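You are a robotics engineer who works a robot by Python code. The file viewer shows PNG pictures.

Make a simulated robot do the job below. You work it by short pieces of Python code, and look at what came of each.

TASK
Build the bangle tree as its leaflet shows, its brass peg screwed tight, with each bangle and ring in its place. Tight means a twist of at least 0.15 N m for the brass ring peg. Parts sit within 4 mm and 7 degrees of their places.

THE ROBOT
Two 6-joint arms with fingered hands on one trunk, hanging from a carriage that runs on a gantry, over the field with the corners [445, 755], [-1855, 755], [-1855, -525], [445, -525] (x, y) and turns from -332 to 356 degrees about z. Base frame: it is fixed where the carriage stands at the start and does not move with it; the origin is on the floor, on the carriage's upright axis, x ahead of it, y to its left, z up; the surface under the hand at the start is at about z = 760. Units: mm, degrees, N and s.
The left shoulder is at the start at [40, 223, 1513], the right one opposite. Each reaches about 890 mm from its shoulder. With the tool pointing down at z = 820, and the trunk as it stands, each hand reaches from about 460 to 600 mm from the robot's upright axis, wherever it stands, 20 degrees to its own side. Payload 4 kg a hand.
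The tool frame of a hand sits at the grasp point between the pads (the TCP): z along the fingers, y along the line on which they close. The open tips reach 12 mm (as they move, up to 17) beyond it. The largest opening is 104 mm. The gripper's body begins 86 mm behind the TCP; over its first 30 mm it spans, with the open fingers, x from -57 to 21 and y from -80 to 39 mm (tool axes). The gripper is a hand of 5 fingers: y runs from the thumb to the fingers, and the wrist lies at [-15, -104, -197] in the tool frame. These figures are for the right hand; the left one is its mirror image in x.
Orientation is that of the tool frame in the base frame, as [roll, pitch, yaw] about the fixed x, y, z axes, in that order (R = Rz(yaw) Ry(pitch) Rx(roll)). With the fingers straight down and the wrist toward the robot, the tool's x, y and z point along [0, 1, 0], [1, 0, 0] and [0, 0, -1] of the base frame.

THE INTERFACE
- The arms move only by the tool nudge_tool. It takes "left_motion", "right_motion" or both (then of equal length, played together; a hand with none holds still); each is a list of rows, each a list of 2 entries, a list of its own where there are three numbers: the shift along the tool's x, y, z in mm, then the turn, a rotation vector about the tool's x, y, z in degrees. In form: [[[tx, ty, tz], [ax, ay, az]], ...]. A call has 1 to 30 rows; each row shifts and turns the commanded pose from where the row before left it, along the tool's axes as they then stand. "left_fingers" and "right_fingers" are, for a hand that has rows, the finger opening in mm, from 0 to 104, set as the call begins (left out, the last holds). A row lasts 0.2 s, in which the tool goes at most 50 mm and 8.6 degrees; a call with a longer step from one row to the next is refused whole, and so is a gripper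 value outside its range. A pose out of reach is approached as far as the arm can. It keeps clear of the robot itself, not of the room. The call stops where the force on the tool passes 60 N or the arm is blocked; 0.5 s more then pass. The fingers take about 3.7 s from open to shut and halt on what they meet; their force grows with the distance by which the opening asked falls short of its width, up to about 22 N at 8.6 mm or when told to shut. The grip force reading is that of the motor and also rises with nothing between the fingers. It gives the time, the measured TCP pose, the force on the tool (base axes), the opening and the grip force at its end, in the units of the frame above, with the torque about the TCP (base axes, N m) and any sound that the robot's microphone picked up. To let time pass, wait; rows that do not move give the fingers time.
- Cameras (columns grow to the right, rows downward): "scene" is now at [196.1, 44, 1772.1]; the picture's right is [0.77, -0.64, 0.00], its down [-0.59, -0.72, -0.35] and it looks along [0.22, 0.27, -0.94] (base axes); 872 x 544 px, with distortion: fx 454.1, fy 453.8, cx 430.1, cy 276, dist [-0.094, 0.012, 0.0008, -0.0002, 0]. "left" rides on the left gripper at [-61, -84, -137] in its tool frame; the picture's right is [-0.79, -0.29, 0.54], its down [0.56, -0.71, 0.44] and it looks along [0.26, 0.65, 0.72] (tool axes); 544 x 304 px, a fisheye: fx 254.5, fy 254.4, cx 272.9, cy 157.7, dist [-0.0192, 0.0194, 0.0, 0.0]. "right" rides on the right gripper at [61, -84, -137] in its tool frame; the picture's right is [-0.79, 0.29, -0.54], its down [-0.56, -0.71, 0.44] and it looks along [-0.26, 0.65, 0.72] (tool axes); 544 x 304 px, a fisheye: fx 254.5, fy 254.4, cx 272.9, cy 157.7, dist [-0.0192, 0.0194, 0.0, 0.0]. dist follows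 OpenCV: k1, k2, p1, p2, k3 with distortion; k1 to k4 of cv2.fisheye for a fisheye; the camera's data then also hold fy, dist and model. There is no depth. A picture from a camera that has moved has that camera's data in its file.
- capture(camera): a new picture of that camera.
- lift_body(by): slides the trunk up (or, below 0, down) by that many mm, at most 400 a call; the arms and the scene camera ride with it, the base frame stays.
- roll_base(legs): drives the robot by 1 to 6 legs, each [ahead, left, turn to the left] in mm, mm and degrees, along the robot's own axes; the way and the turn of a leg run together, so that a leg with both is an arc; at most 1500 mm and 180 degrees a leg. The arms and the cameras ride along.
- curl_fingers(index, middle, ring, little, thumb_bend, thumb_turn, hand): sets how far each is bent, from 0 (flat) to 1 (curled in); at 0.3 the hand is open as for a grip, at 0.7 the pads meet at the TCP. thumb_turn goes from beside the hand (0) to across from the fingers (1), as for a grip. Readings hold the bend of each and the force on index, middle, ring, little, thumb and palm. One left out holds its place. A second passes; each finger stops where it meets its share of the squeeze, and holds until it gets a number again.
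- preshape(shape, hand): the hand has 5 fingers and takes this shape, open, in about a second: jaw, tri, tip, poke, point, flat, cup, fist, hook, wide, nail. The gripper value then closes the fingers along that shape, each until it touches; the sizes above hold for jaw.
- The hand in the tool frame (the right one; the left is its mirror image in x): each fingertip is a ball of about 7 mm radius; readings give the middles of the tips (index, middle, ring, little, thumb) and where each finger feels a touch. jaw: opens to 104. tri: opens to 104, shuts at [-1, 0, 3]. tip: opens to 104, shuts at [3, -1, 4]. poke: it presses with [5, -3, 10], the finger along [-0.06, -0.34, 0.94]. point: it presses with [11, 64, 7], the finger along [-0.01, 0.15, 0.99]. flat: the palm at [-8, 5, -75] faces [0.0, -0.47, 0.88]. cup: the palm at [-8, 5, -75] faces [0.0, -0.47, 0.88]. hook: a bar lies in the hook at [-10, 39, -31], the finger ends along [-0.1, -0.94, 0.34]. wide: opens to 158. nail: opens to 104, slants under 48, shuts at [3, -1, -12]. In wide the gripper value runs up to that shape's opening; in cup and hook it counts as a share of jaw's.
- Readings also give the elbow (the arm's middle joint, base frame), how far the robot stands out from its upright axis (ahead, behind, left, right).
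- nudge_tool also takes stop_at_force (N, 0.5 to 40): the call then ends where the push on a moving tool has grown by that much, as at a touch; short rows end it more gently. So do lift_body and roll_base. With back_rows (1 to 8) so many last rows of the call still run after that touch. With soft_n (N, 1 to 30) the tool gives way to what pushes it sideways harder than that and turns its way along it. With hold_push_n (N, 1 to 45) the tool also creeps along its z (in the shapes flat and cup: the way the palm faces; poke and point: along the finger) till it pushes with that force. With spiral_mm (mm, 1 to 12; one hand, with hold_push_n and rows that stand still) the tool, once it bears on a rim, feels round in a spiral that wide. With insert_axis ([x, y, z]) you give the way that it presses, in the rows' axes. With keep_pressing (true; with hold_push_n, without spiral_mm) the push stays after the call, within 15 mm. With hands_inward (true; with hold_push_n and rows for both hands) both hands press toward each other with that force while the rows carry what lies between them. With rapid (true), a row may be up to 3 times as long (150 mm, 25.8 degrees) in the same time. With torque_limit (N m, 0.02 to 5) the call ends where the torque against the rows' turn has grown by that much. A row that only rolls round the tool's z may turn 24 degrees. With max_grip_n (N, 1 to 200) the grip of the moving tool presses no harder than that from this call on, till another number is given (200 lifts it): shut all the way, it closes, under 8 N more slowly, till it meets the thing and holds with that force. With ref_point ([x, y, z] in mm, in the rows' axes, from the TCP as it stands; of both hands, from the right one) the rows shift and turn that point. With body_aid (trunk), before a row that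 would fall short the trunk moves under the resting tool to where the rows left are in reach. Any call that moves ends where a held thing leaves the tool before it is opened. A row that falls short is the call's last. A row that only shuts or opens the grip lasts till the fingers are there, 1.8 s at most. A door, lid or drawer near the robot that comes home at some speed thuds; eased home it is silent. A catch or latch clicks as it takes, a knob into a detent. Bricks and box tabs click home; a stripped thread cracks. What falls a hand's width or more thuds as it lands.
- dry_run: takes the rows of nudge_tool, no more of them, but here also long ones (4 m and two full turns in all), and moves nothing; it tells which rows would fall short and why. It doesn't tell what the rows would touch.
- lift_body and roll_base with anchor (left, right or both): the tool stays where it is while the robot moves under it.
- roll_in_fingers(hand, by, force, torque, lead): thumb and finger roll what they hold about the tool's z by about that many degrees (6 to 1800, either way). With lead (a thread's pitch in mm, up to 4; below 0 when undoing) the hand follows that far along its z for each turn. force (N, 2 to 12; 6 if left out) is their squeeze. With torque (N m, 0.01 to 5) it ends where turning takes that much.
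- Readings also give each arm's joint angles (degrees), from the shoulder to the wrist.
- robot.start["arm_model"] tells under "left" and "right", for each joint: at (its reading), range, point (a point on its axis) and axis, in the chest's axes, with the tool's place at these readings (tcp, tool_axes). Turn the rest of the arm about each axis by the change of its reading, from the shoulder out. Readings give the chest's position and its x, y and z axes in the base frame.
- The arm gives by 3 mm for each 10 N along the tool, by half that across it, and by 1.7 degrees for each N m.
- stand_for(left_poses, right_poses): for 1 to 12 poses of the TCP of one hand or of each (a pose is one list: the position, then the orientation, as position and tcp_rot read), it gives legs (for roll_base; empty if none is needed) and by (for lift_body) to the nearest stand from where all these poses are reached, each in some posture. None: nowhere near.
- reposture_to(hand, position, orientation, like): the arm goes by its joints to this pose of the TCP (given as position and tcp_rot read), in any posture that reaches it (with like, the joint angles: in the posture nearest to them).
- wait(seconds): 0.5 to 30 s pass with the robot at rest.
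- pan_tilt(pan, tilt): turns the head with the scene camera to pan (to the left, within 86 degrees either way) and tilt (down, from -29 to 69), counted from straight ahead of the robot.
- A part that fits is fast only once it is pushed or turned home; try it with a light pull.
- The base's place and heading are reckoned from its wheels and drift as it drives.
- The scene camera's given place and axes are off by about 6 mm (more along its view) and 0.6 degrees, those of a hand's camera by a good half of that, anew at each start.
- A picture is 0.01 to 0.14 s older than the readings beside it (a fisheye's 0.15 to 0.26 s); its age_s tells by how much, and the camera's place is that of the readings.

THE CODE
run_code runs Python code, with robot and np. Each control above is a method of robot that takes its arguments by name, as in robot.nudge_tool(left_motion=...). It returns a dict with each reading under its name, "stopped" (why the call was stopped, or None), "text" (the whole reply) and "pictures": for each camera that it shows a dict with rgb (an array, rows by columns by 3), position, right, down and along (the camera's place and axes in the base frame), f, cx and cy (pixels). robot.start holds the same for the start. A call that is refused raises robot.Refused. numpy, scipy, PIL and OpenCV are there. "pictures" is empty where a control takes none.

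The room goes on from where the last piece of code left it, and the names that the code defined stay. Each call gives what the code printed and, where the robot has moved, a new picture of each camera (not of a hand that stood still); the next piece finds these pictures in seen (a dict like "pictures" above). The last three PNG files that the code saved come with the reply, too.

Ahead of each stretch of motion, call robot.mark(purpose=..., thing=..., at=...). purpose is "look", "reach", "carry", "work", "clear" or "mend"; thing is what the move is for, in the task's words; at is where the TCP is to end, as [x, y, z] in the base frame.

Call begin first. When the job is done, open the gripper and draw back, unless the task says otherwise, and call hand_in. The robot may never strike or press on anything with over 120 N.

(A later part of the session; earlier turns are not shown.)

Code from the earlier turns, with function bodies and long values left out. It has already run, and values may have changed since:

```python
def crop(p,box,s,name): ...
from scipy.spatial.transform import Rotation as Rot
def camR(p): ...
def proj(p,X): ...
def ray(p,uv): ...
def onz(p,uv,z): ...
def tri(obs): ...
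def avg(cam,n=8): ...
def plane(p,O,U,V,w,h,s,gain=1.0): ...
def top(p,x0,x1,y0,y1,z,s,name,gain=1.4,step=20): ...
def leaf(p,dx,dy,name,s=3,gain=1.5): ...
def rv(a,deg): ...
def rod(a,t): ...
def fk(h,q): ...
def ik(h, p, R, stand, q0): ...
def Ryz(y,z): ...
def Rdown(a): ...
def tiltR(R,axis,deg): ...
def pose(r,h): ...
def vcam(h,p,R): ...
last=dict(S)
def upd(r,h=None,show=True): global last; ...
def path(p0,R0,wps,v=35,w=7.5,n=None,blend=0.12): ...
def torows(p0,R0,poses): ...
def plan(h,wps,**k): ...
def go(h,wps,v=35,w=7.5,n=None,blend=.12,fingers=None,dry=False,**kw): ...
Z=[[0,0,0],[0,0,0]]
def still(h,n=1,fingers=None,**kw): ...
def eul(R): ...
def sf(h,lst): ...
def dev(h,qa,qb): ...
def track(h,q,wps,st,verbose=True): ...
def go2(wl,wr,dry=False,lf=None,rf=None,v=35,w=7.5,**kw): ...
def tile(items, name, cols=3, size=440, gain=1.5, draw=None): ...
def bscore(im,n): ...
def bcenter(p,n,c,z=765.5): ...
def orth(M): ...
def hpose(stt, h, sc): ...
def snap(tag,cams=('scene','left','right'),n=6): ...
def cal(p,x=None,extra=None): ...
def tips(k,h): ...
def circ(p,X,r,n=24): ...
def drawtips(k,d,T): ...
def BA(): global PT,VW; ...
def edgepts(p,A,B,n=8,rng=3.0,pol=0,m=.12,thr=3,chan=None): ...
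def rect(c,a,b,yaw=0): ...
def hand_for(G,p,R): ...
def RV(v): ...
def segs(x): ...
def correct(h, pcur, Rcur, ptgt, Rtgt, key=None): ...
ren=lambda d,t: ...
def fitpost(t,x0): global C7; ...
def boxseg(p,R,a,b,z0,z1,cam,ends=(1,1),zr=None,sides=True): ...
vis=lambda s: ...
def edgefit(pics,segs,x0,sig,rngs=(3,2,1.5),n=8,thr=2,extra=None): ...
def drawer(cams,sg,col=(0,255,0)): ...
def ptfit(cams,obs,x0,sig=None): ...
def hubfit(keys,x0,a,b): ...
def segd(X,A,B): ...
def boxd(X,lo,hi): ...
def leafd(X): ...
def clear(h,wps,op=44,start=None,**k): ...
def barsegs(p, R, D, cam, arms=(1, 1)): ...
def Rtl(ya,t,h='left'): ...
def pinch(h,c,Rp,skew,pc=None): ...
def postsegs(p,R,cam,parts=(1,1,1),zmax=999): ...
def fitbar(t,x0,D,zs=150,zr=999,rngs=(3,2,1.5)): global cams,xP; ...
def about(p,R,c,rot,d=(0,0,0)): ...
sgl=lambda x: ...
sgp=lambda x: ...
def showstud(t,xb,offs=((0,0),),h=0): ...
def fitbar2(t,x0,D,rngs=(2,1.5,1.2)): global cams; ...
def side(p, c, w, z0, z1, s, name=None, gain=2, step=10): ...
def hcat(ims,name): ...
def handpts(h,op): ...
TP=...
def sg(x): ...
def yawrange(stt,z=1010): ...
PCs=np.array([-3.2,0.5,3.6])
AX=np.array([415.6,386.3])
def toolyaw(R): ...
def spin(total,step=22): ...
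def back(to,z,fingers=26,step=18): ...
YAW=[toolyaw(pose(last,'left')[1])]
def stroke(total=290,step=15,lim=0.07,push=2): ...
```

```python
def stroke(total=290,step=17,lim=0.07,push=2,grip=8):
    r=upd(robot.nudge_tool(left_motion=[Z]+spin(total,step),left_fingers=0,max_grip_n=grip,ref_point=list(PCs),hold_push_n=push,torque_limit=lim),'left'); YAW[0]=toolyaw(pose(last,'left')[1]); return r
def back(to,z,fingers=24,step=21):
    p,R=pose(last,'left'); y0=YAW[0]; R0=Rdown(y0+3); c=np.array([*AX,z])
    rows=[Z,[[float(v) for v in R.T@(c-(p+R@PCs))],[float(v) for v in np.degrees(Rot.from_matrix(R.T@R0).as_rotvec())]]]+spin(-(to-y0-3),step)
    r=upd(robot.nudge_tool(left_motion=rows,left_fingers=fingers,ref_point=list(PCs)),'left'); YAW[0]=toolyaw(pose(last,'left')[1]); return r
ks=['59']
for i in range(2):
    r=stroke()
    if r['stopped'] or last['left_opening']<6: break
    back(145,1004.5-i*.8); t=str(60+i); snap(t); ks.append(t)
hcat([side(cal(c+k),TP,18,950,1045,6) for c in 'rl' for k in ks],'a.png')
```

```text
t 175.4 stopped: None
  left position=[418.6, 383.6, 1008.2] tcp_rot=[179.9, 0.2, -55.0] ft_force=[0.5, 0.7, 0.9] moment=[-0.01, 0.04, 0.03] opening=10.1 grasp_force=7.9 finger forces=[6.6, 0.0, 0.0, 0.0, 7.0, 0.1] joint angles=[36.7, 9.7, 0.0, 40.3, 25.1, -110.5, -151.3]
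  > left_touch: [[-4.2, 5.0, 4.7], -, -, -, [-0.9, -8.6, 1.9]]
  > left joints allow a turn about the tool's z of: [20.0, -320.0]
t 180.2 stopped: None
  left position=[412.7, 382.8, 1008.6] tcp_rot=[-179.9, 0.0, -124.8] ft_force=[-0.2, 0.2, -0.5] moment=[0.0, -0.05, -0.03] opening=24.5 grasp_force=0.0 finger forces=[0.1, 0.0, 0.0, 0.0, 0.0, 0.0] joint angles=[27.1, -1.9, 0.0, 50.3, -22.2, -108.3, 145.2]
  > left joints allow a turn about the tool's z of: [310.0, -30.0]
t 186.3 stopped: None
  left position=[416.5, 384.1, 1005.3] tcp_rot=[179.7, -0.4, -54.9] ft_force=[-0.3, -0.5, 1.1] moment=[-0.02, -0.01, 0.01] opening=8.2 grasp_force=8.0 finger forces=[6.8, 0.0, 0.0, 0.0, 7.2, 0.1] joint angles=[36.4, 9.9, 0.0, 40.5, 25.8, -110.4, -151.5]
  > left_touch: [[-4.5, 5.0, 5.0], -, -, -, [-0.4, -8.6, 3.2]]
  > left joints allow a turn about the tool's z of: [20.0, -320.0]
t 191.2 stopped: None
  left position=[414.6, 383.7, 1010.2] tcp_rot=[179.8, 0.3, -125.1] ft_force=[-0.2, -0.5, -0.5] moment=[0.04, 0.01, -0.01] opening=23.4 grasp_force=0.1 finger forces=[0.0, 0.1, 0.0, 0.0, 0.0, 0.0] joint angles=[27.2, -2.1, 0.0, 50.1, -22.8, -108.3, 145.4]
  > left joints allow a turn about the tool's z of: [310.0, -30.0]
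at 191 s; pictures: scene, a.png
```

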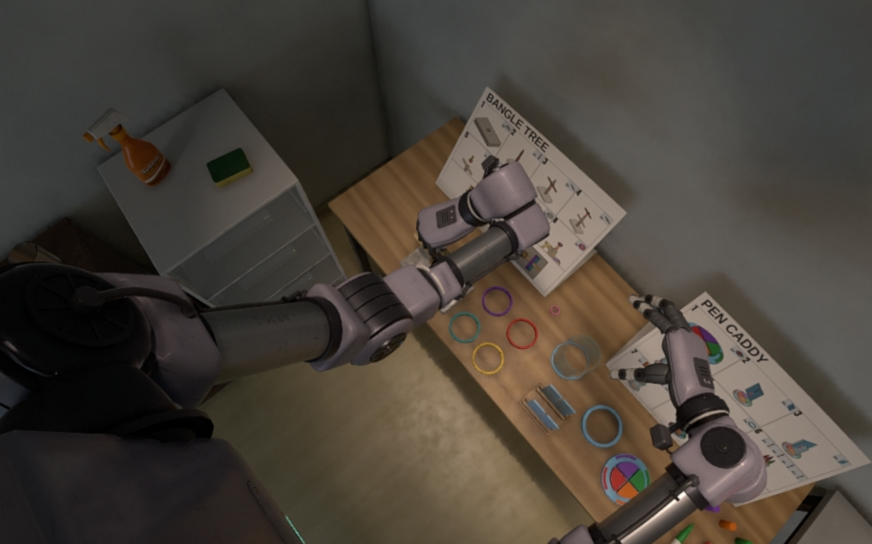

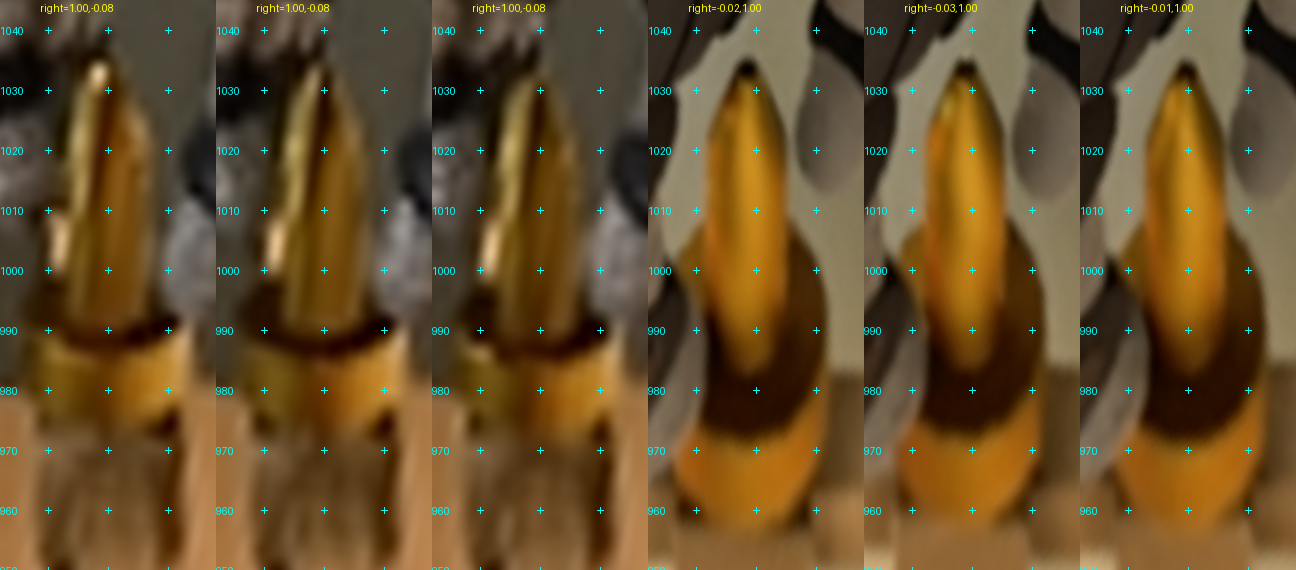

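```python
robot.mark(purpose='reach',thing='disc of the brass ring peg',at=[416,386,990])
upd(robot.preshape(shape='tri',hand='left'),'left')
PCs=np.array([0.8,-0.8,3.6])
p,R=pose(last,'left'); R0=Rdown(145); pt=np.array([416.0,385.0,986.3])-R0@PCs
go('left',[(pt,R0)],n=11,fingers=38)
snap('62'); print(last['left_fingertips'],tips('l62','left')[[0,1,4]])
hcat([side(cal(k),TP,40,950,1050,7) for k in ('r62','l62')],'a.png')
```

```text
t 192.1 stopped: None
  left position=[414.9, 383.4, 1010.1] tcp_rot=[179.7, 0.2, -125.1] ft_force=[0.4, -0.4, -0.3] moment=[-0.02, -0.04, -0.03] opening=97.7 grasp_force=0.0 finger forces=[0.1, 0.0, 0.0, 0.1, 0.1, 0.0] joint angles=[27.3, -2.1, 0.0, 49.9, -22.8, -108.2, 145.2]
t 194.7 stopped: None
  left position=[415.6, 387.5, 988.7] tcp_rot=[-179.8, 0.2, -125.2] ft_force=[0.4, 0.4, 0.3] moment=[-0.01, 0.02, 0.02] opening=38.6 grasp_force=0.0 finger forces=[0.1, 0.0, 0.0, 0.1, 0.0, 0.0] joint angles=[28.9, -1.6, 0.0, 43.4, -21.7, -103.3, 146.9]
  > left joints allow a turn about the tool's z of: [310.0, -30.0]
[[-8.1, 25.5, 4.2], [10.0, 26.0, 4.5], [25.8, -6.6, -55.9], [41.7, -9.3, -62.2], [0.1, -27.1, 3.9]] [[399.14 408.6  983.46]
 [388.31 394.09 983.11]
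 [437.41 371.59 983.89]]
at 195 s; pictures: scene, left, a.png
```

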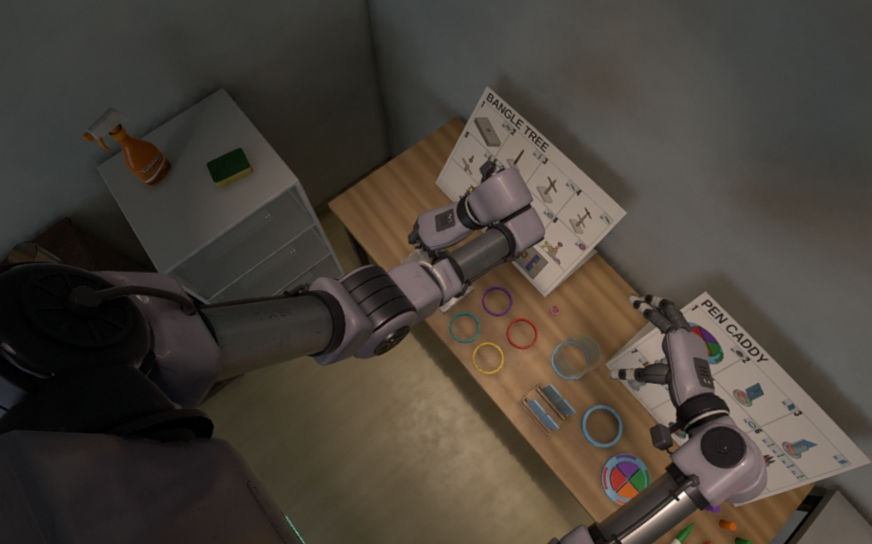

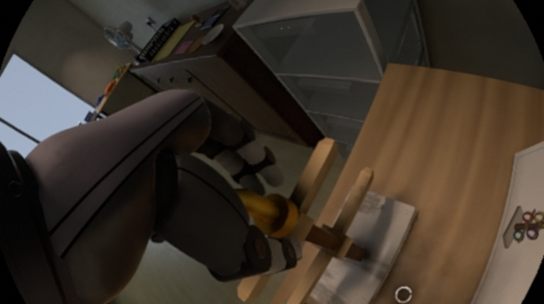

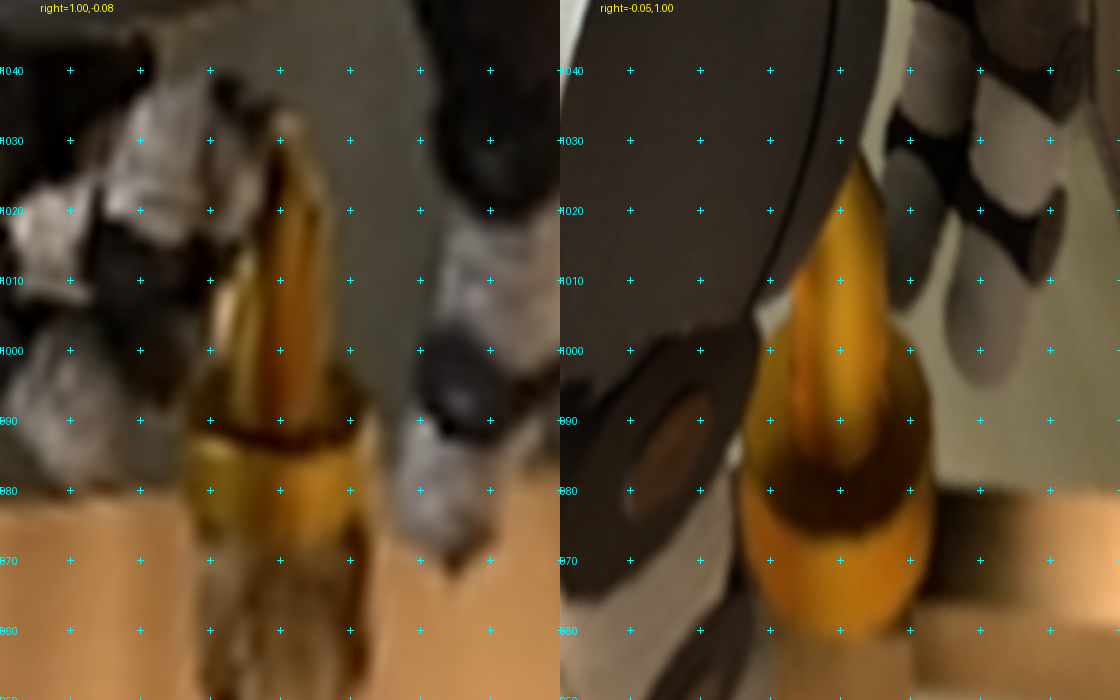

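```python
p,R=pose(last,'left')
robot.mark(purpose='work',thing='screw the brass ring peg tight',at=[416,386,991])
upd(robot.nudge_tool(left_motion=torows(p,R,[(p+[0.5,-1,3],R)])+[Z]*4,left_fingers=0,max_grip_n=14),'left')
snap('63',n=3); print(last['left_fingertips'],tips('l63','left')[[0,1,4]])
hcat([side(cal(k),TP,40,950,1050,7) for k in ('r63','l63')],'a.png')
```

```text
t 196.1 stopped: None
  left position=[414.9, 385.3, 990.3] tcp_rot=[-179.8, 0.1, -125.2] ft_force=[0.0, -0.3, 0.4] moment=[0.03, 0.04, -0.02] opening=20.4 grasp_force=14.0 finger forces=[6.3, 5.8, 0.0, 0.1, 11.4, 0.1] joint angles=[28.7, -1.7, 0.0, 44.4, -21.8, -104.0, 146.7]
  > left_mean force: [-0.02, 0.1, 0.25]
  > left_touch: [[-3.4, 12.5, 3.7], [7.0, 13.3, 3.9], -, -, [-0.2, -12.6, 3.0]]
  > right_mean force: [-0.28, 0.28, -0.18]
  > left joints allow a turn about the tool's z of: [310.0, -30.0]
[[-6.7, 17.5, 3.6], [10.1, 16.3, 4.4], [26.0, -7.7, -59.5], [41.5, -8.8, -63.7], [-0.2, -18.4, 2.7]] [[405.   401.35 986.69]
 [396.31 386.92 985.86]
 [430.6  375.36 987.71]]
at 196 s; pictures: scene, left, a.png
```

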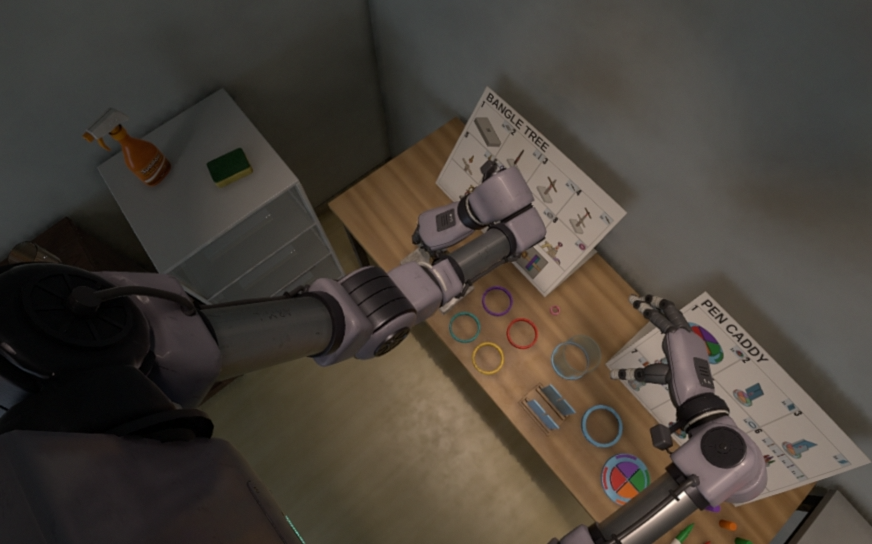

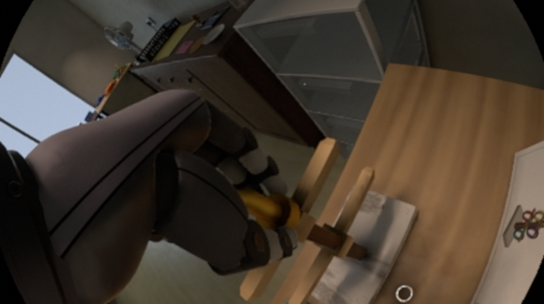

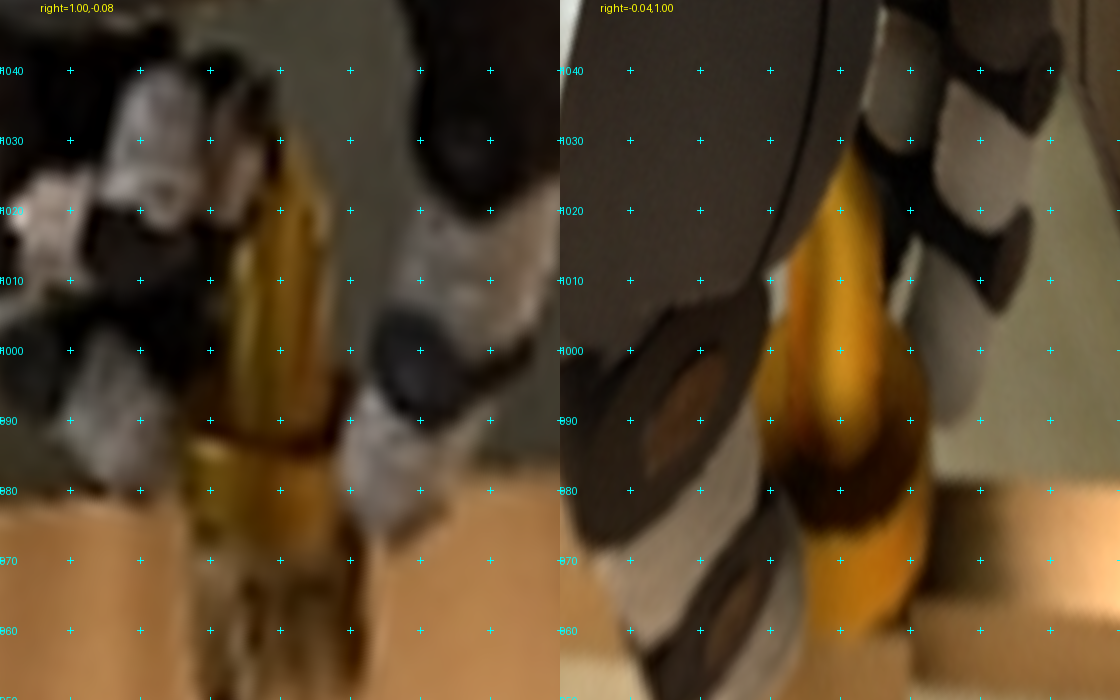

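```python
PCs=np.array([0.8,0.3,3.6])
rows=spin(290,13)
for r_ in rows: r_[0][2]=r_[1][2]/360*1.0
upd(robot.nudge_tool(left_motion=rows,ref_point=list(PCs),torque_limit=0.1),'left'); YAW[0]=toolyaw(pose(last,'left')[1]); print(YAW)
snap('64',n=3); print(last['left_fingertips'],tips('l64','left')[[0,1,4]])
hcat([side(cal(k),TP,40,950,1050,7) for k in ('r64','l64')],'a.png')
```

```text
t 201.5 stopped: None
  left position=[414.3, 386.5, 989.8] tcp_rot=[180.0, -0.3, -55.1] ft_force=[1.3, 0.2, -1.0] moment=[-0.01, 0.03, 0.0] opening=18.9 grasp_force=14.4 finger forces=[6.5, 7.0, 0.0, 0.0, 12.4, 0.0] joint angles=[38.7, 9.6, 0.0, 32.9, 24.2, -105.4, -154.0]
  > left_touch: [[-4.0, 13.3, 3.7], [6.4, 11.6, 3.5], -, -, [0.9, -13.7, 2.5]]
  > left joints allow a turn about the tool's z of: [20.0, -320.0]
[np.float64(-145.1)]
[[-6.8, 15.9, 4.4], [10.1, 16.3, 4.4], [26.5, -5.3, -65.2], [42.5, -7.9, -69.6], [-0.2, -18.4, 2.7]] [[397.78 382.9  985.39]
 [407.13 368.81 985.47]
 [429.68 397.13 987.14]]
at 202 s; pictures: scene, left, a.png
```

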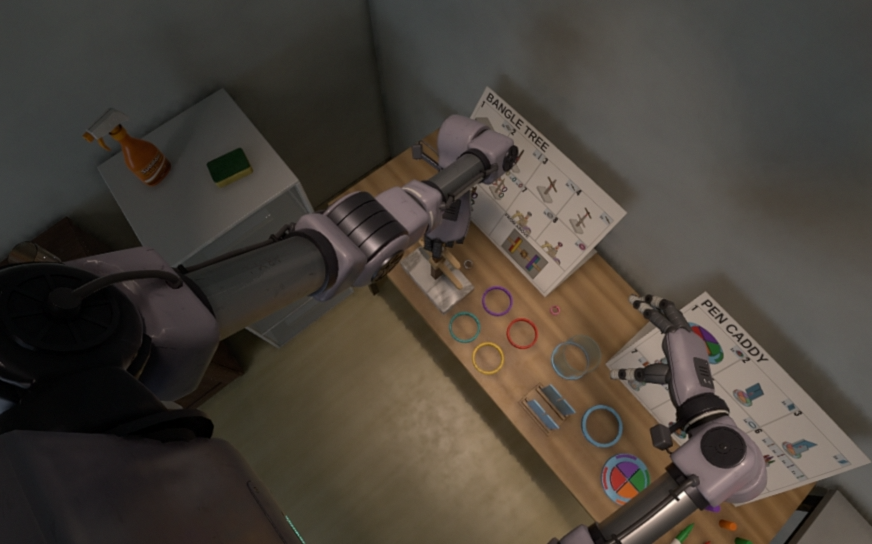

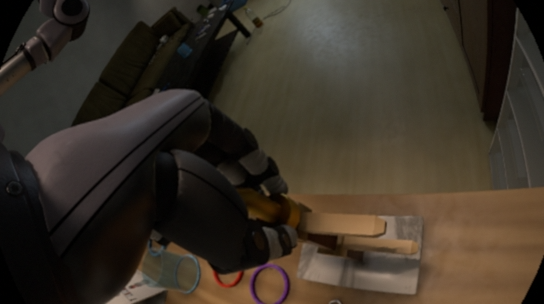

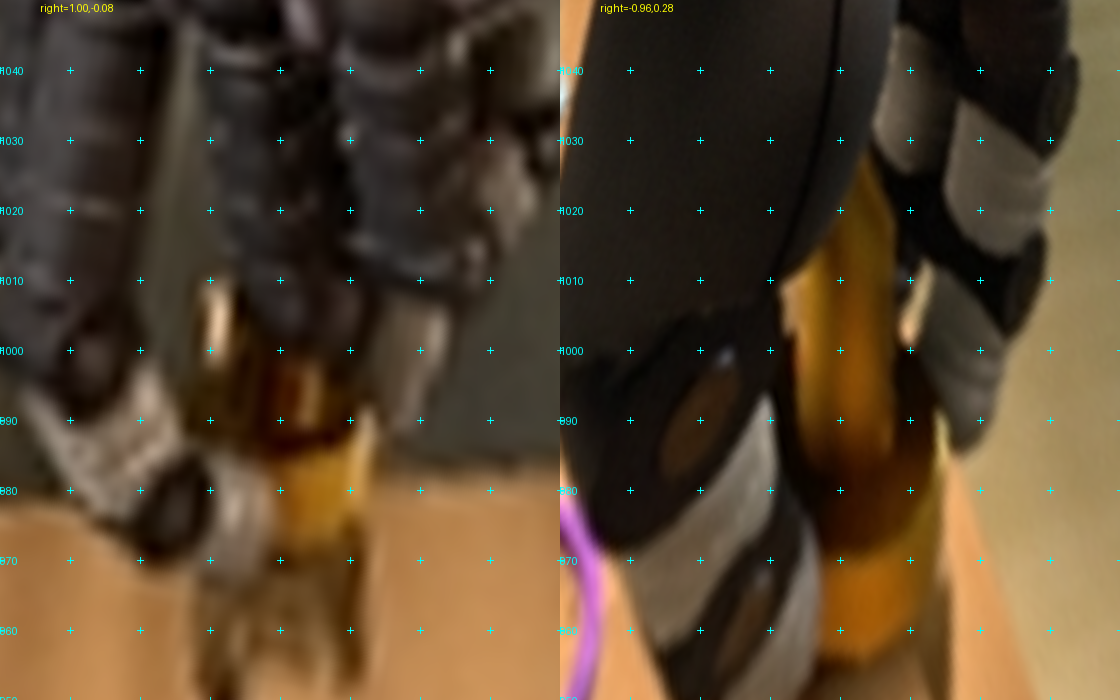

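```python
import inspect
import time
robot.mark(purpose='work',thing='brass peg',at=[415,386,989])
r=back(145,985.6,fingers=38)
p,R=pose(last,'left'); print(YAW, [np.round(p+R@np.array(t),1) for t in last['left_fingertips']])
r=still('left',3,fingers=0,max_grip_n=14)
print(last['left_fingertips'],last['left_touch'])
```

```text
t 206.5 stopped: None
  left position=[416.5, 387.1, 990.3] tcp_rot=[-180.0, 0.2, -124.9] ft_force=[1.1, 1.4, -0.2] moment=[0.0, -0.02, 0.03] opening=37.5 grasp_force=0.1 finger forces=[0.1, 0.0, 0.0, 0.0, 0.0, 0.0] joint angles=[29.4, -1.6, 0.0, 43.1, -21.8, -103.7, 147.0]
  > left joints allow a turn about the tool's z of: [310.0, -30.0]
[np.float64(145.1)] [array([400.5, 407.7, 986.2]), array([389.2, 394. , 986.1]), array([ 407.1,  361.2, 1044.3]), array([ 401.2,  346.5, 1052.2]), array([438.5, 371.6, 986.9])]
t 208.4 stopped: None
  left position=[416.4, 386.8, 990.1] tcp_rot=[179.7, 0.0, -125.2] ft_force=[0.4, 0.3, 0.2] moment=[-0.04, 0.0, 0.01] opening=17.6 grasp_force=13.9 finger forces=[7.1, 7.2, 0.0, 0.0, 13.9, 0.1] joint angles=[29.4, -1.7, 0.0, 43.0, -21.8, -103.7, 146.8]
  > left_mean force: [-0.29, 0.2, 0.27]
  > left_touch: [[-6.4, 10.9, 4.1], [7.7, 11.3, 3.3], -, -, [-0.7, -15.0, 2.6]]
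  > right_mean force: [0.18, -0.16, -0.02]
  > left joints allow a turn about the tool's z of: [310.0, -30.0]
[[-6.4, 14.9, 3.9], [10.0, 14.9, 4.0], [27.1, -6.5, -62.6], [41.9, -9.2, -67.9], [0.2, -20.2, 2.9]] [[-6.4, 10.9, 4.1], [7.7, 11.3, 3.3], None, None, [-0.7, -15.0, 2.6]]
at 208 s; pictures: scene, left
```

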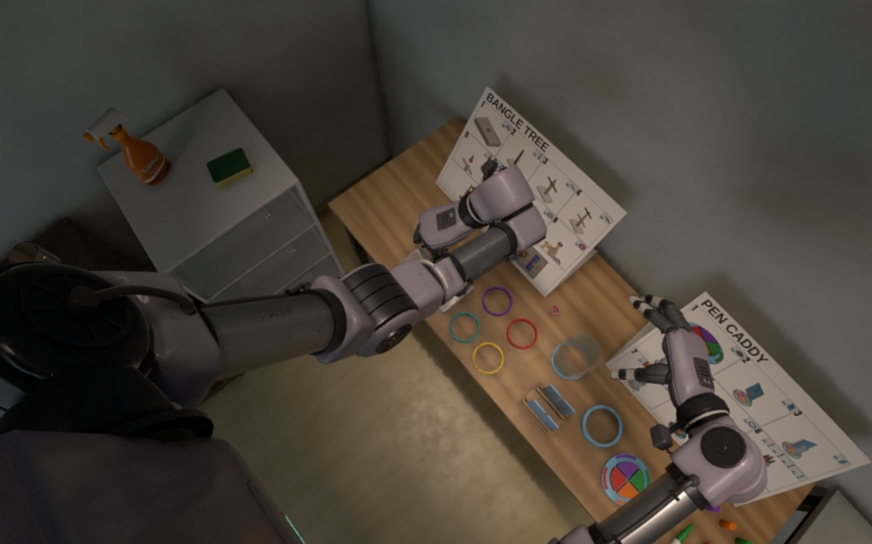

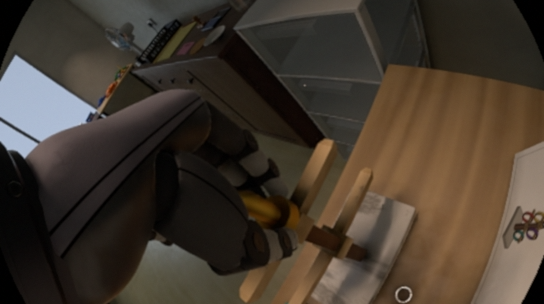

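```python
r=upd(robot.nudge_tool(left_motion=spin(290,13),ref_point=list(PCs),torque_limit=0.1),'left'); YAW[0]=toolyaw(pose(last,'left')[1]); print(YAW)
print(last['left_fingertips'],last['left_touch'])
snap('65',('right',),4)
side(cal('r65'),AX,60,940,1050,6); 
```

```text
t 213.1 stopped: stopped in row 20 (left hand): the torque grew by the amount asked; the commanded pose is now the measured one
  left position=[414.5, 384.8, 989.8] tcp_rot=[-179.8, -0.4, 16.8] ft_force=[0.9, -0.9, -0.5] moment=[-0.02, -0.05, 0.04] opening=15.7 grasp_force=14.2 finger forces=[10.6, 10.2, 0.0, 0.0, 12.5, 0.0] joint angles=[11.8, 21.5, 0.0, 74.7, 57.5, -81.0, -82.7]
  > left_touch: [[-5.6, 12.1, 4.0], [6.6, 10.6, 9.3], -, -, [1.0, -13.1, 3.2]]
  > left joints allow a turn about the tool's z of: [90.0, -240.0]
  > stopped in row 20 (left hand): the torque grew by the amount asked; the commanded pose is now the measured one
[np.float64(-73.19860374226968)]
[[-7.0, 15.4, 3.7], [9.9, 13.7, 4.2], [27.1, -3.1, -66.3], [43.0, -7.9, -70.4], [2.3, -17.9, 4.0]] [[-5.6, 12.1, 4.0], [6.6, 10.6, 9.3], None, None, [1.0, -13.1, 3.2]]
at 213 s; pictures: scene, left
```

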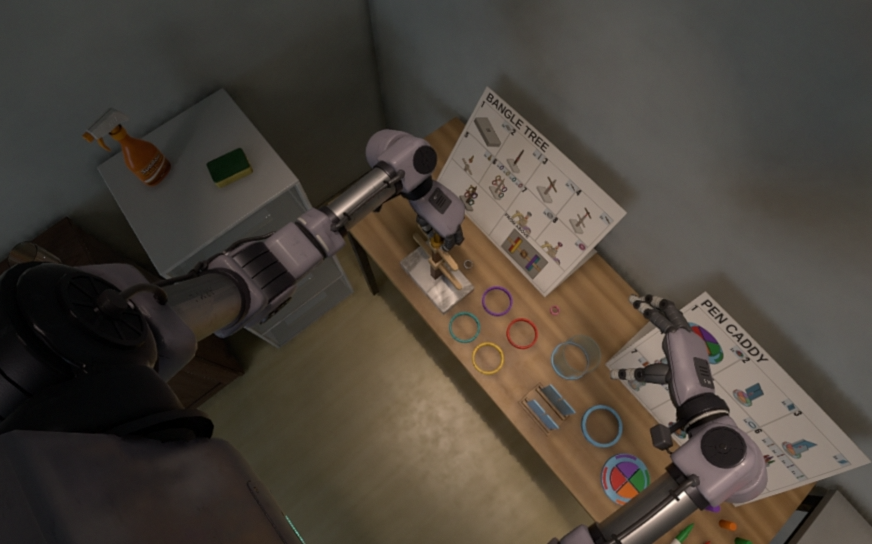

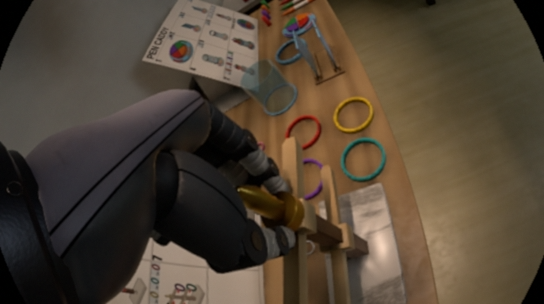

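```python
snap('65',('right','left','scene'),6)
ims=[side(cal('r64'),AX,50,930,1050,6),side(cal('r65'),AX,50,930,1050,6),side(cal('l65'),AX,50,930,1050,6)]
hcat(ims,'a.png')
top(cal('s65'),330,520,270,500,787,4,'b.png')
p,R=pose(last,'left'); print([np.round(p+R@np.array(t),1) for t in last['left_fingertips']], [np.round(p+R@np.array(t),1) for t in last['left_touch'] if t])
```

```text
[array([412.3, 368.1, 986. ]), array([428. , 374.6, 985.6]), array([ 439.2,  395.2, 1056.3]), array([ 453. ,  404.4, 1060.5]), array([411.6, 402.6, 985.9])] [array([412.7, 371.6, 985.7]), array([423.9, 376.6, 980.5]), array([411.7, 397.6, 986.7])]
at 213 s; pictures: a.png, b.png
```

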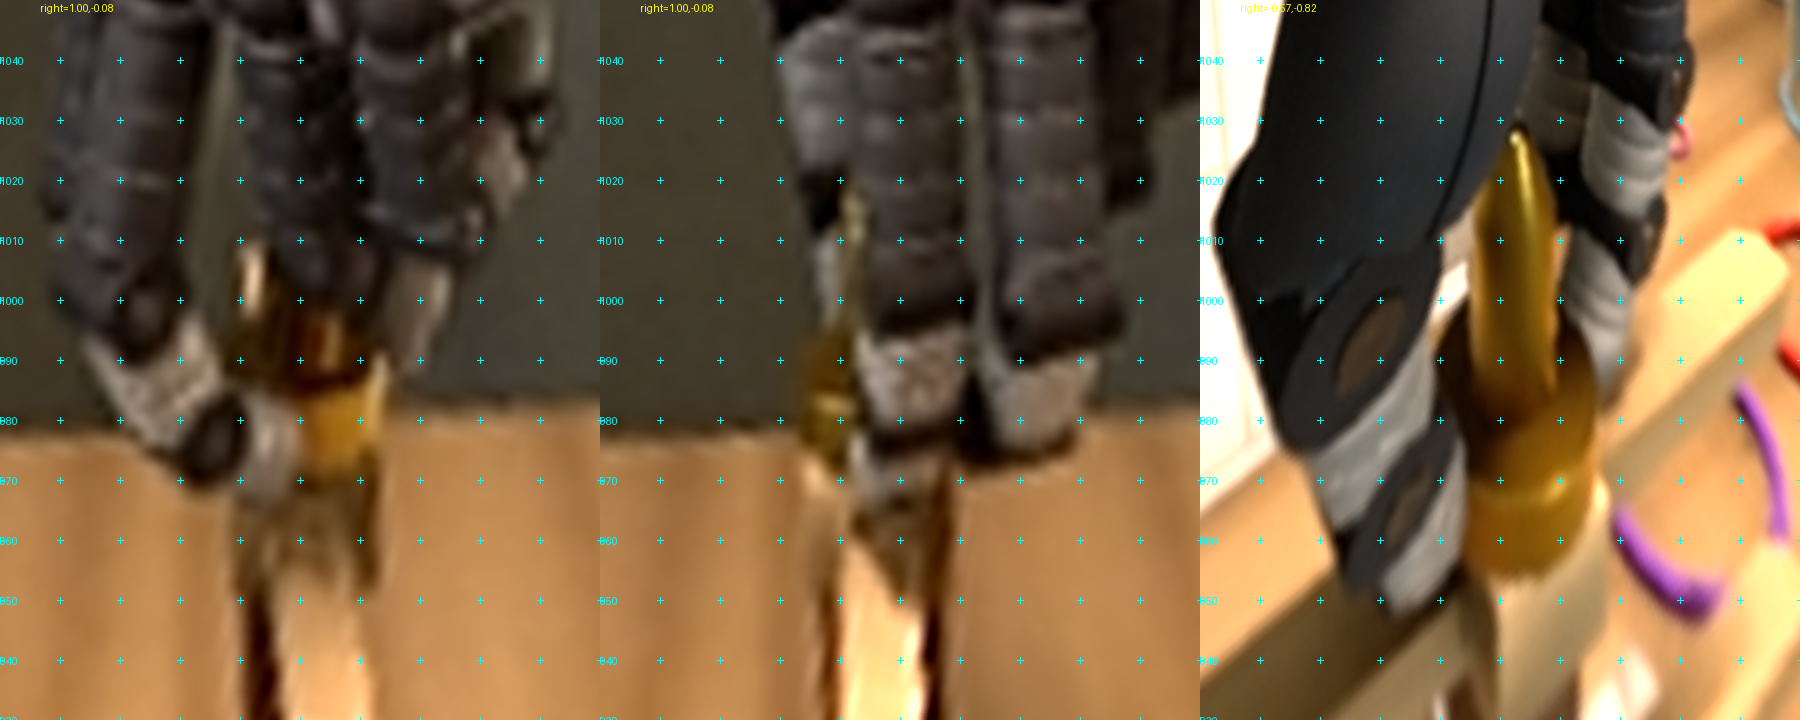

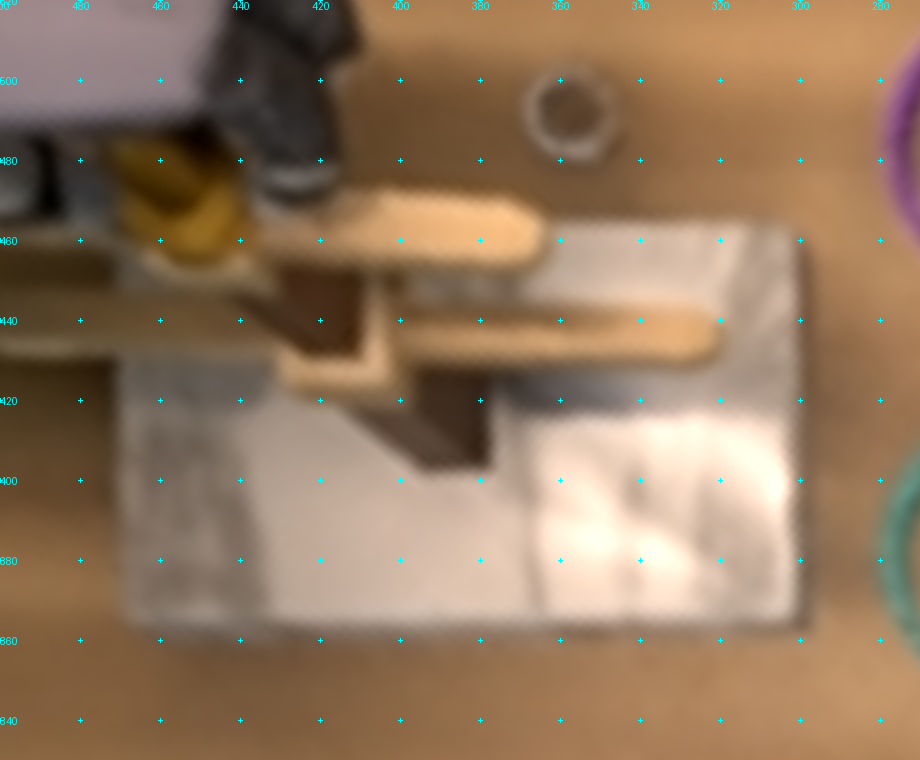

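```python
r=back(-25,987.3,fingers=32)
p,R=pose(last,'left'); print(YAW, [np.round(p+R@np.array(t),1) for t in last['left_fingertips']])
r=still('left',4,fingers=0,max_grip_n=20)
p,R=pose(last,'left'); print([np.round(p+R@np.array(t),1) for t in last['left_fingertips']], [np.round(p+R@np.array(t),1) for t in last['left_touch'] if t])
print(last['left_fingertips'],last['left_touch'])
```

```text
t 216.0 stopped: None
  left position=[417.2, 385.9, 992.4] tcp_rot=[179.8, -0.2, 64.9] ft_force=[0.1, -0.2, -0.1] moment=[-0.03, -0.03, 0.01] opening=32.0 grasp_force=0.1 finger forces=[0.0, 0.0, 0.0, 0.0, 0.1, 0.0] joint angles=[-2.8, 17.7, 0.0, 91.3, 35.4, -55.1, -30.6]
  > left joints allow a turn about the tool's z of: [140.0, -200.0]
[np.float64(-25.100698133118524)] [array([434.7, 367.9, 988.2]), array([441.9, 384.3, 988.1]), array([ 421.6,  412.3, 1048. ]), array([ 426. ,  427.5, 1054.3]), array([395.5, 395.7, 989.4])]
t 218.1 stopped: None
  left position=[416.9, 386.0, 992.0] tcp_rot=[179.8, -0.2, 64.8] ft_force=[0.4, 0.4, 0.3] moment=[0.0, 0.0, -0.03] opening=17.1 grasp_force=13.8 finger forces=[6.8, 5.4, 0.0, 0.0, 11.9, 0.1] joint angles=[-2.8, 17.7, 0.0, 91.2, 35.5, -55.1, -30.8]
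  > left_mean force: [0.12, -0.07, 0.08]
  > left_touch: [[-6.5, 11.0, 4.2], [6.6, 7.4, 4.7], -, -, [-1.2, -14.0, 3.3]]
  > right_mean force: [-0.01, 0.03, 0.02]
  > left joints allow a turn about the tool's z of: [140.0, -200.0]
[array([428. , 372.7, 988.4]), array([432.7, 390.3, 988.7]), array([ 422.3,  413.2, 1055.3]), array([ 425.7,  428.5, 1060.2]), array([400.6, 394.2, 988.7])] [array([424.1, 375.4, 987.8]), array([426.4, 388.8, 987.3]), array([403.7, 390.9, 988.6])]
[[-7.3, 15.7, 3.6], [10.6, 12.5, 3.4], [27.1, -6.5, -63.2], [42.4, -9.9, -68.1], [0.5, -18.3, 3.2]] [[-6.5, 11.0, 4.2], [6.6, 7.4, 4.7], None, None, [-1.2, -14.0, 3.3]]
at 218 s; pictures: scene, left
```

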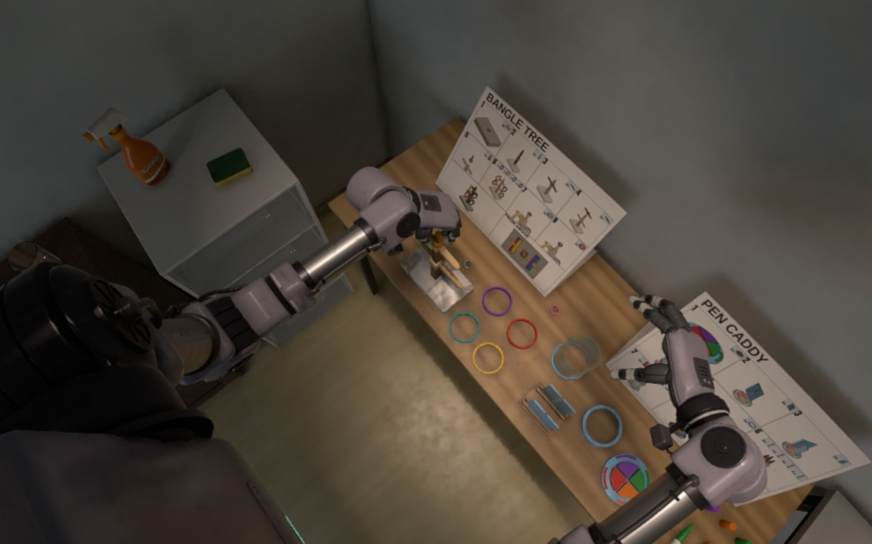

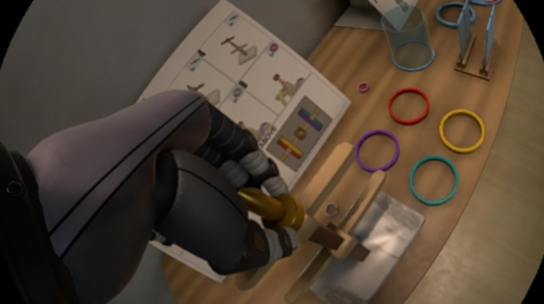

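```python
snap('66',('right','left','scene'),6)
ims=[side(cal('r66'),AX,50,930,1050,6),side(cal('s66'),AX,50,930,1050,6),side(cal('l66'),AX,50,930,1050,6)]
hcat(ims,'a.png')
u,v=proj(cal('l66'),[*AX,983]).ravel()
tile([('l64',u,v,45),('l65',u,v,45),('l66',u,v,45)],'b.png',3,600,2.2)
print(tips('l66','left'))
```

```text
[[ 427.81  373.    987.37]
 [ 432.53  390.56  987.63]
 [ 422.08  413.44 1054.23]
 [ 425.5   428.72 1059.18]
 [ 400.36  394.53  987.7 ]]
at 218 s; pictures: a.png, b.png
```

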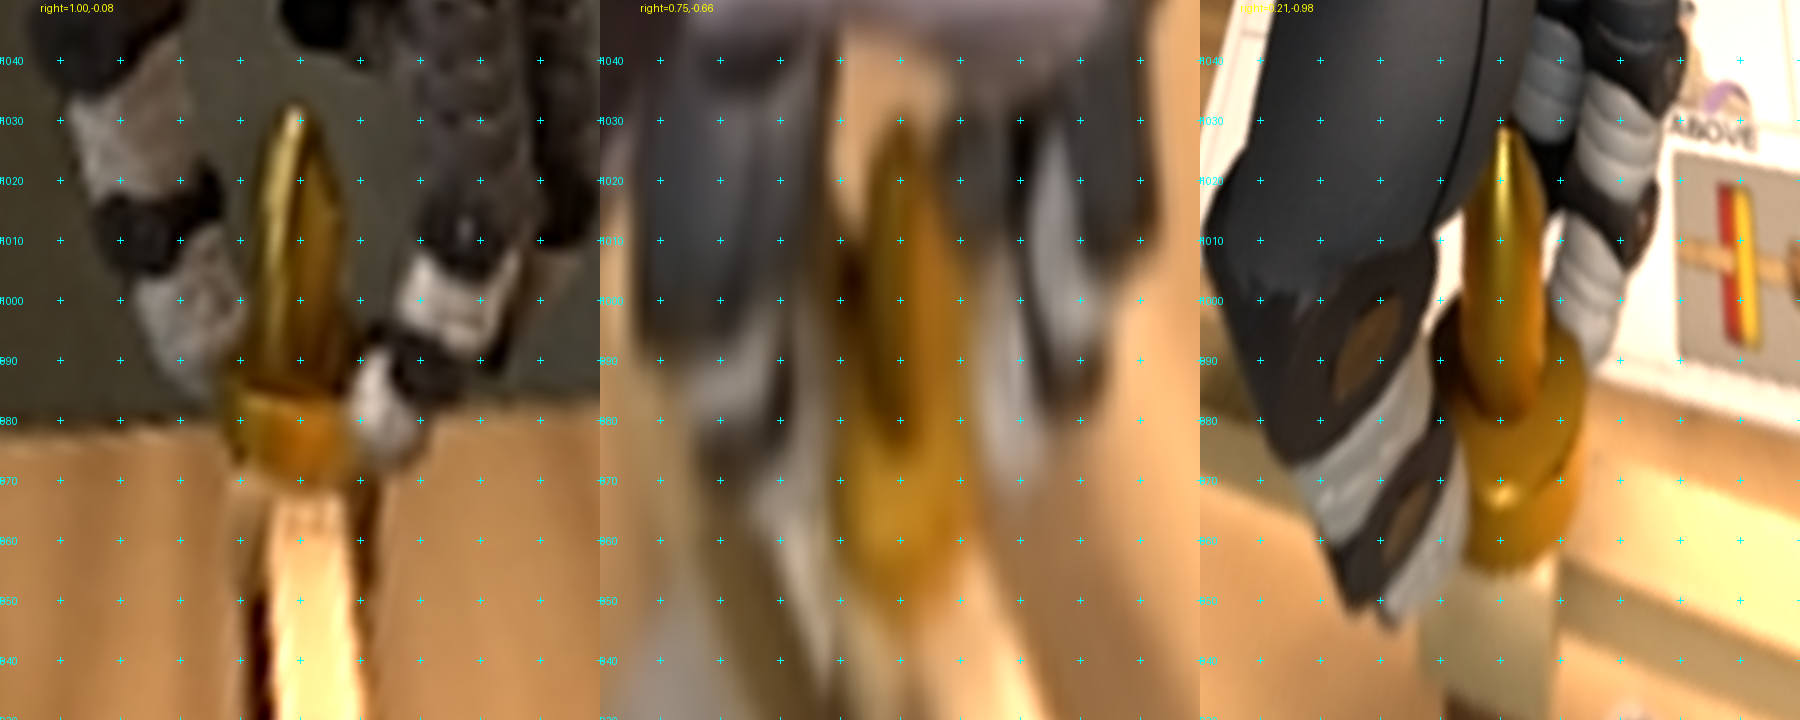

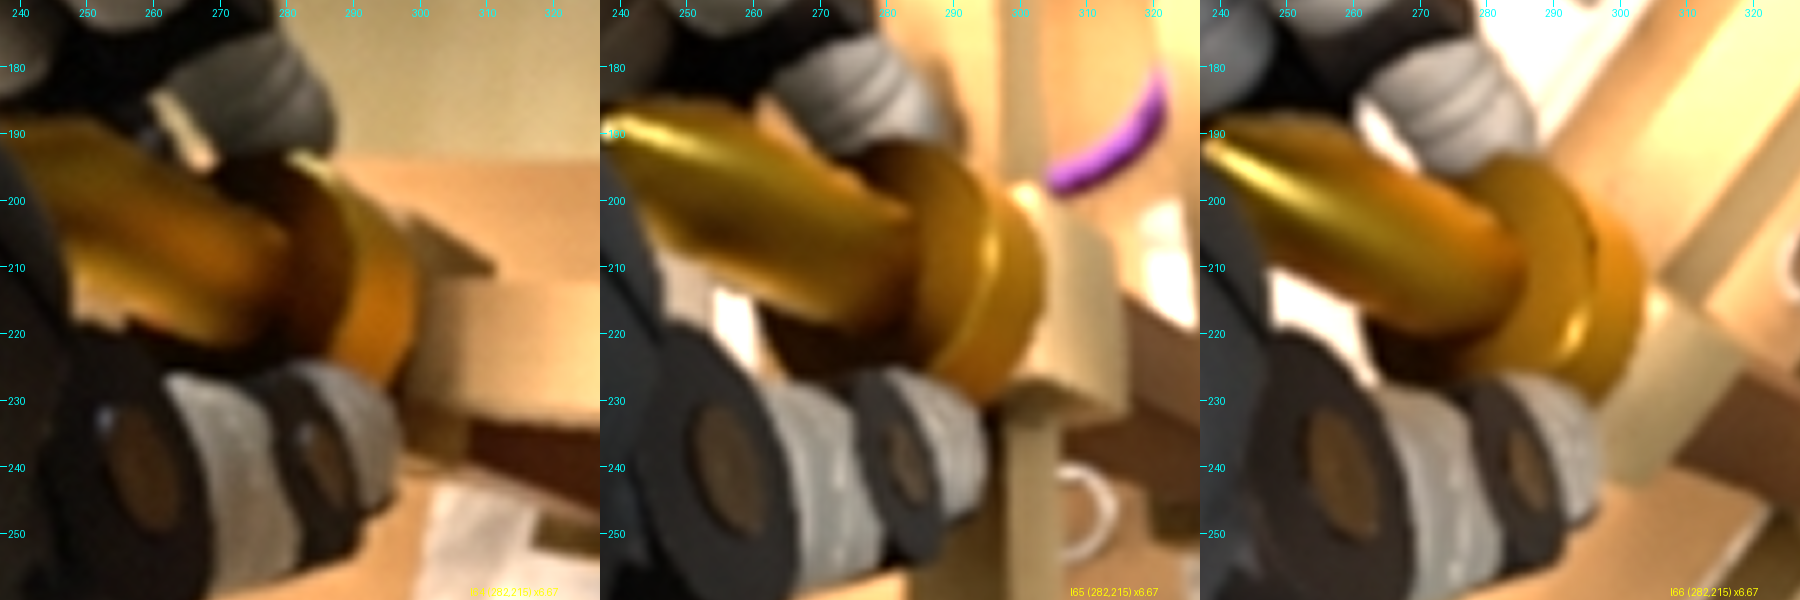

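```python
rows=[[[0,0,0],[0,0,2.0]]]*24+[Z,Z,Z]
r=upd(robot.nudge_tool(left_motion=rows,ref_point=[-0.8,-0.6,3.6],torque_limit=0.22,left_fingers=0,max_grip_n=22),'left'); YAW[0]=toolyaw(pose(last,'left')[1]); print(YAW)
print(last['left_fingertips'],last['left_touch'])
```

```text
t 223.6 stopped: None
  left position=[415.9, 386.3, 990.2] tcp_rot=[180.0, -0.2, 17.2] ft_force=[-0.5, -0.7, 0.2] moment=[-0.01, 0.01, 0.02] opening=16.4 grasp_force=22.1 finger forces=[10.9, 9.7, 0.0, 0.0, 18.7, 0.0] joint angles=[11.8, 21.7, 0.0, 74.6, 58.0, -80.9, -82.4]
  > left_mean force: [0.07, -0.56, 0.15]
  > left_touch: [[-6.0, 11.2, 4.3], [7.7, 8.6, 4.7], -, -, [0.4, -13.8, 3.1]]
  > right_mean force: [-0.25, 0.07, -0.23]
  > left joints allow a turn about the tool's z of: [90.0, -240.0]
[np.float64(-72.8)]
[[-7.4, 14.4, 3.9], [10.6, 12.5, 3.4], [26.9, -5.4, -65.2], [43.1, -7.0, -71.3], [0.5, -18.3, 3.2]] [[-6.0, 11.2, 4.3], [7.7, 8.6, 4.7], None, None, [0.4, -13.8, 3.1]]
at 224 s; pictures: scene, left
```

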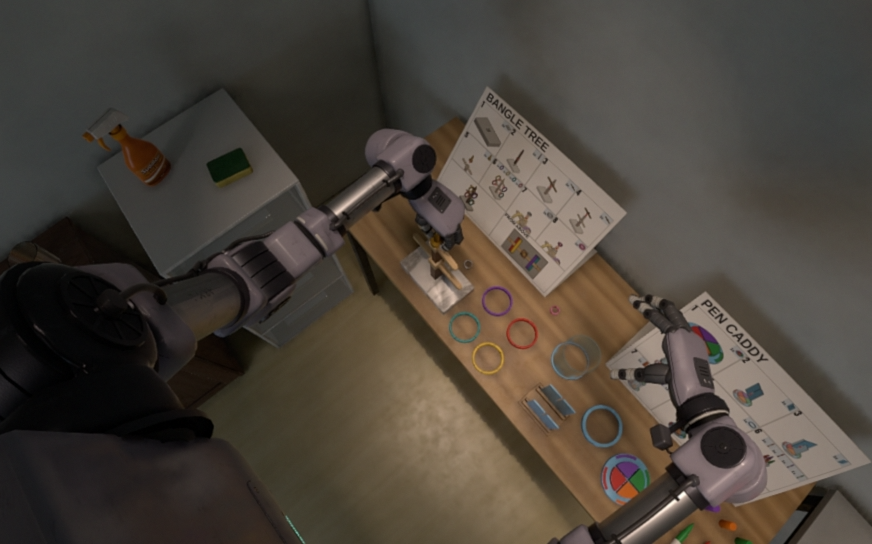

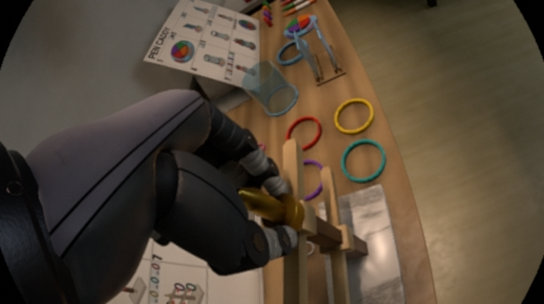

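```python
snap('67',('right','left'),4)
rows=[[[0,0,0],[0,0,4.0]]]*19+[Z,Z]
r=upd(robot.nudge_tool(left_motion=rows,ref_point=[-0.8,-0.6,3.6],torque_limit=0.2),'left'); YAW[0]=toolyaw(pose(last,'left')[1]); print(YAW)
print(last['left_fingertips'],last['left_touch'])
snap('68',('right','left'),6)
hcat([side(cal(k),AX,35,950,1045,6) for k in ('r64','r66','r67','r68')],'a.png')
for k in ('l64','l65','l66','l67','l68'): print(k,np.round(tips(k,'left')[[0,1,4]],1).tolist())
```

```text
t 227.6 stopped: stopped in row 12 (left hand): the torque grew by the amount asked; the commanded pose is now the measured one
  left position=[415.8, 383.3, 989.8] tcp_rot=[179.8, -0.1, -27.8] ft_force=[1.1, -0.4, -0.5] moment=[-0.05, -0.05, 0.24] opening=16.6 grasp_force=22.2 finger forces=[13.0, 9.2, 0.1, 0.1, 19.5, 0.0] joint angles=[30.2, 14.8, 0.0, 48.5, 42.4, -102.8, -126.9]
  > left_touch: [[-7.3, 12.2, 4.5], [5.6, 8.2, 6.0], -, -, [1.0, -13.8, 2.2]]
  > left joints allow a turn about the tool's z of: [40.0, -290.0]
  > stopped in row 12 (left hand): the torque grew by the amount asked; the commanded pose is now the measured one
[np.float64(-117.80034906709096)]
[[-7.1, 15.5, 4.1], [10.3, 10.5, 3.4], [26.9, -5.4, -65.2], [43.1, -7.0, -71.3], [-0.2, -18.3, 2.4]] [[-7.3, 12.2, 4.5], [5.6, 8.2, 6.0], None, None, [1.0, -13.8, 2.2]]
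l64 [[397.8, 382.9, 985.4], [407.1, 368.8, 985.5], [429.7, 397.1, 987.1]]
l65 [[413.2, 368.7, 985.9], [428.9, 375.2, 985.5], [412.5, 403.3, 985.7]]
l66 [[427.8, 373.0, 987.4], [432.5, 390.6, 987.6], [400.4, 394.5, 987.7]]
l67 [[413.2, 370.3, 986.2], [429.8, 377.5, 986.7], [411.1, 403.9, 986.8]]
l68 [[402.2, 373.9, 985.8], [420.0, 370.3, 986.5], [424.1, 400.6, 987.4]]
at 228 s; pictures: scene, left, a.png
```

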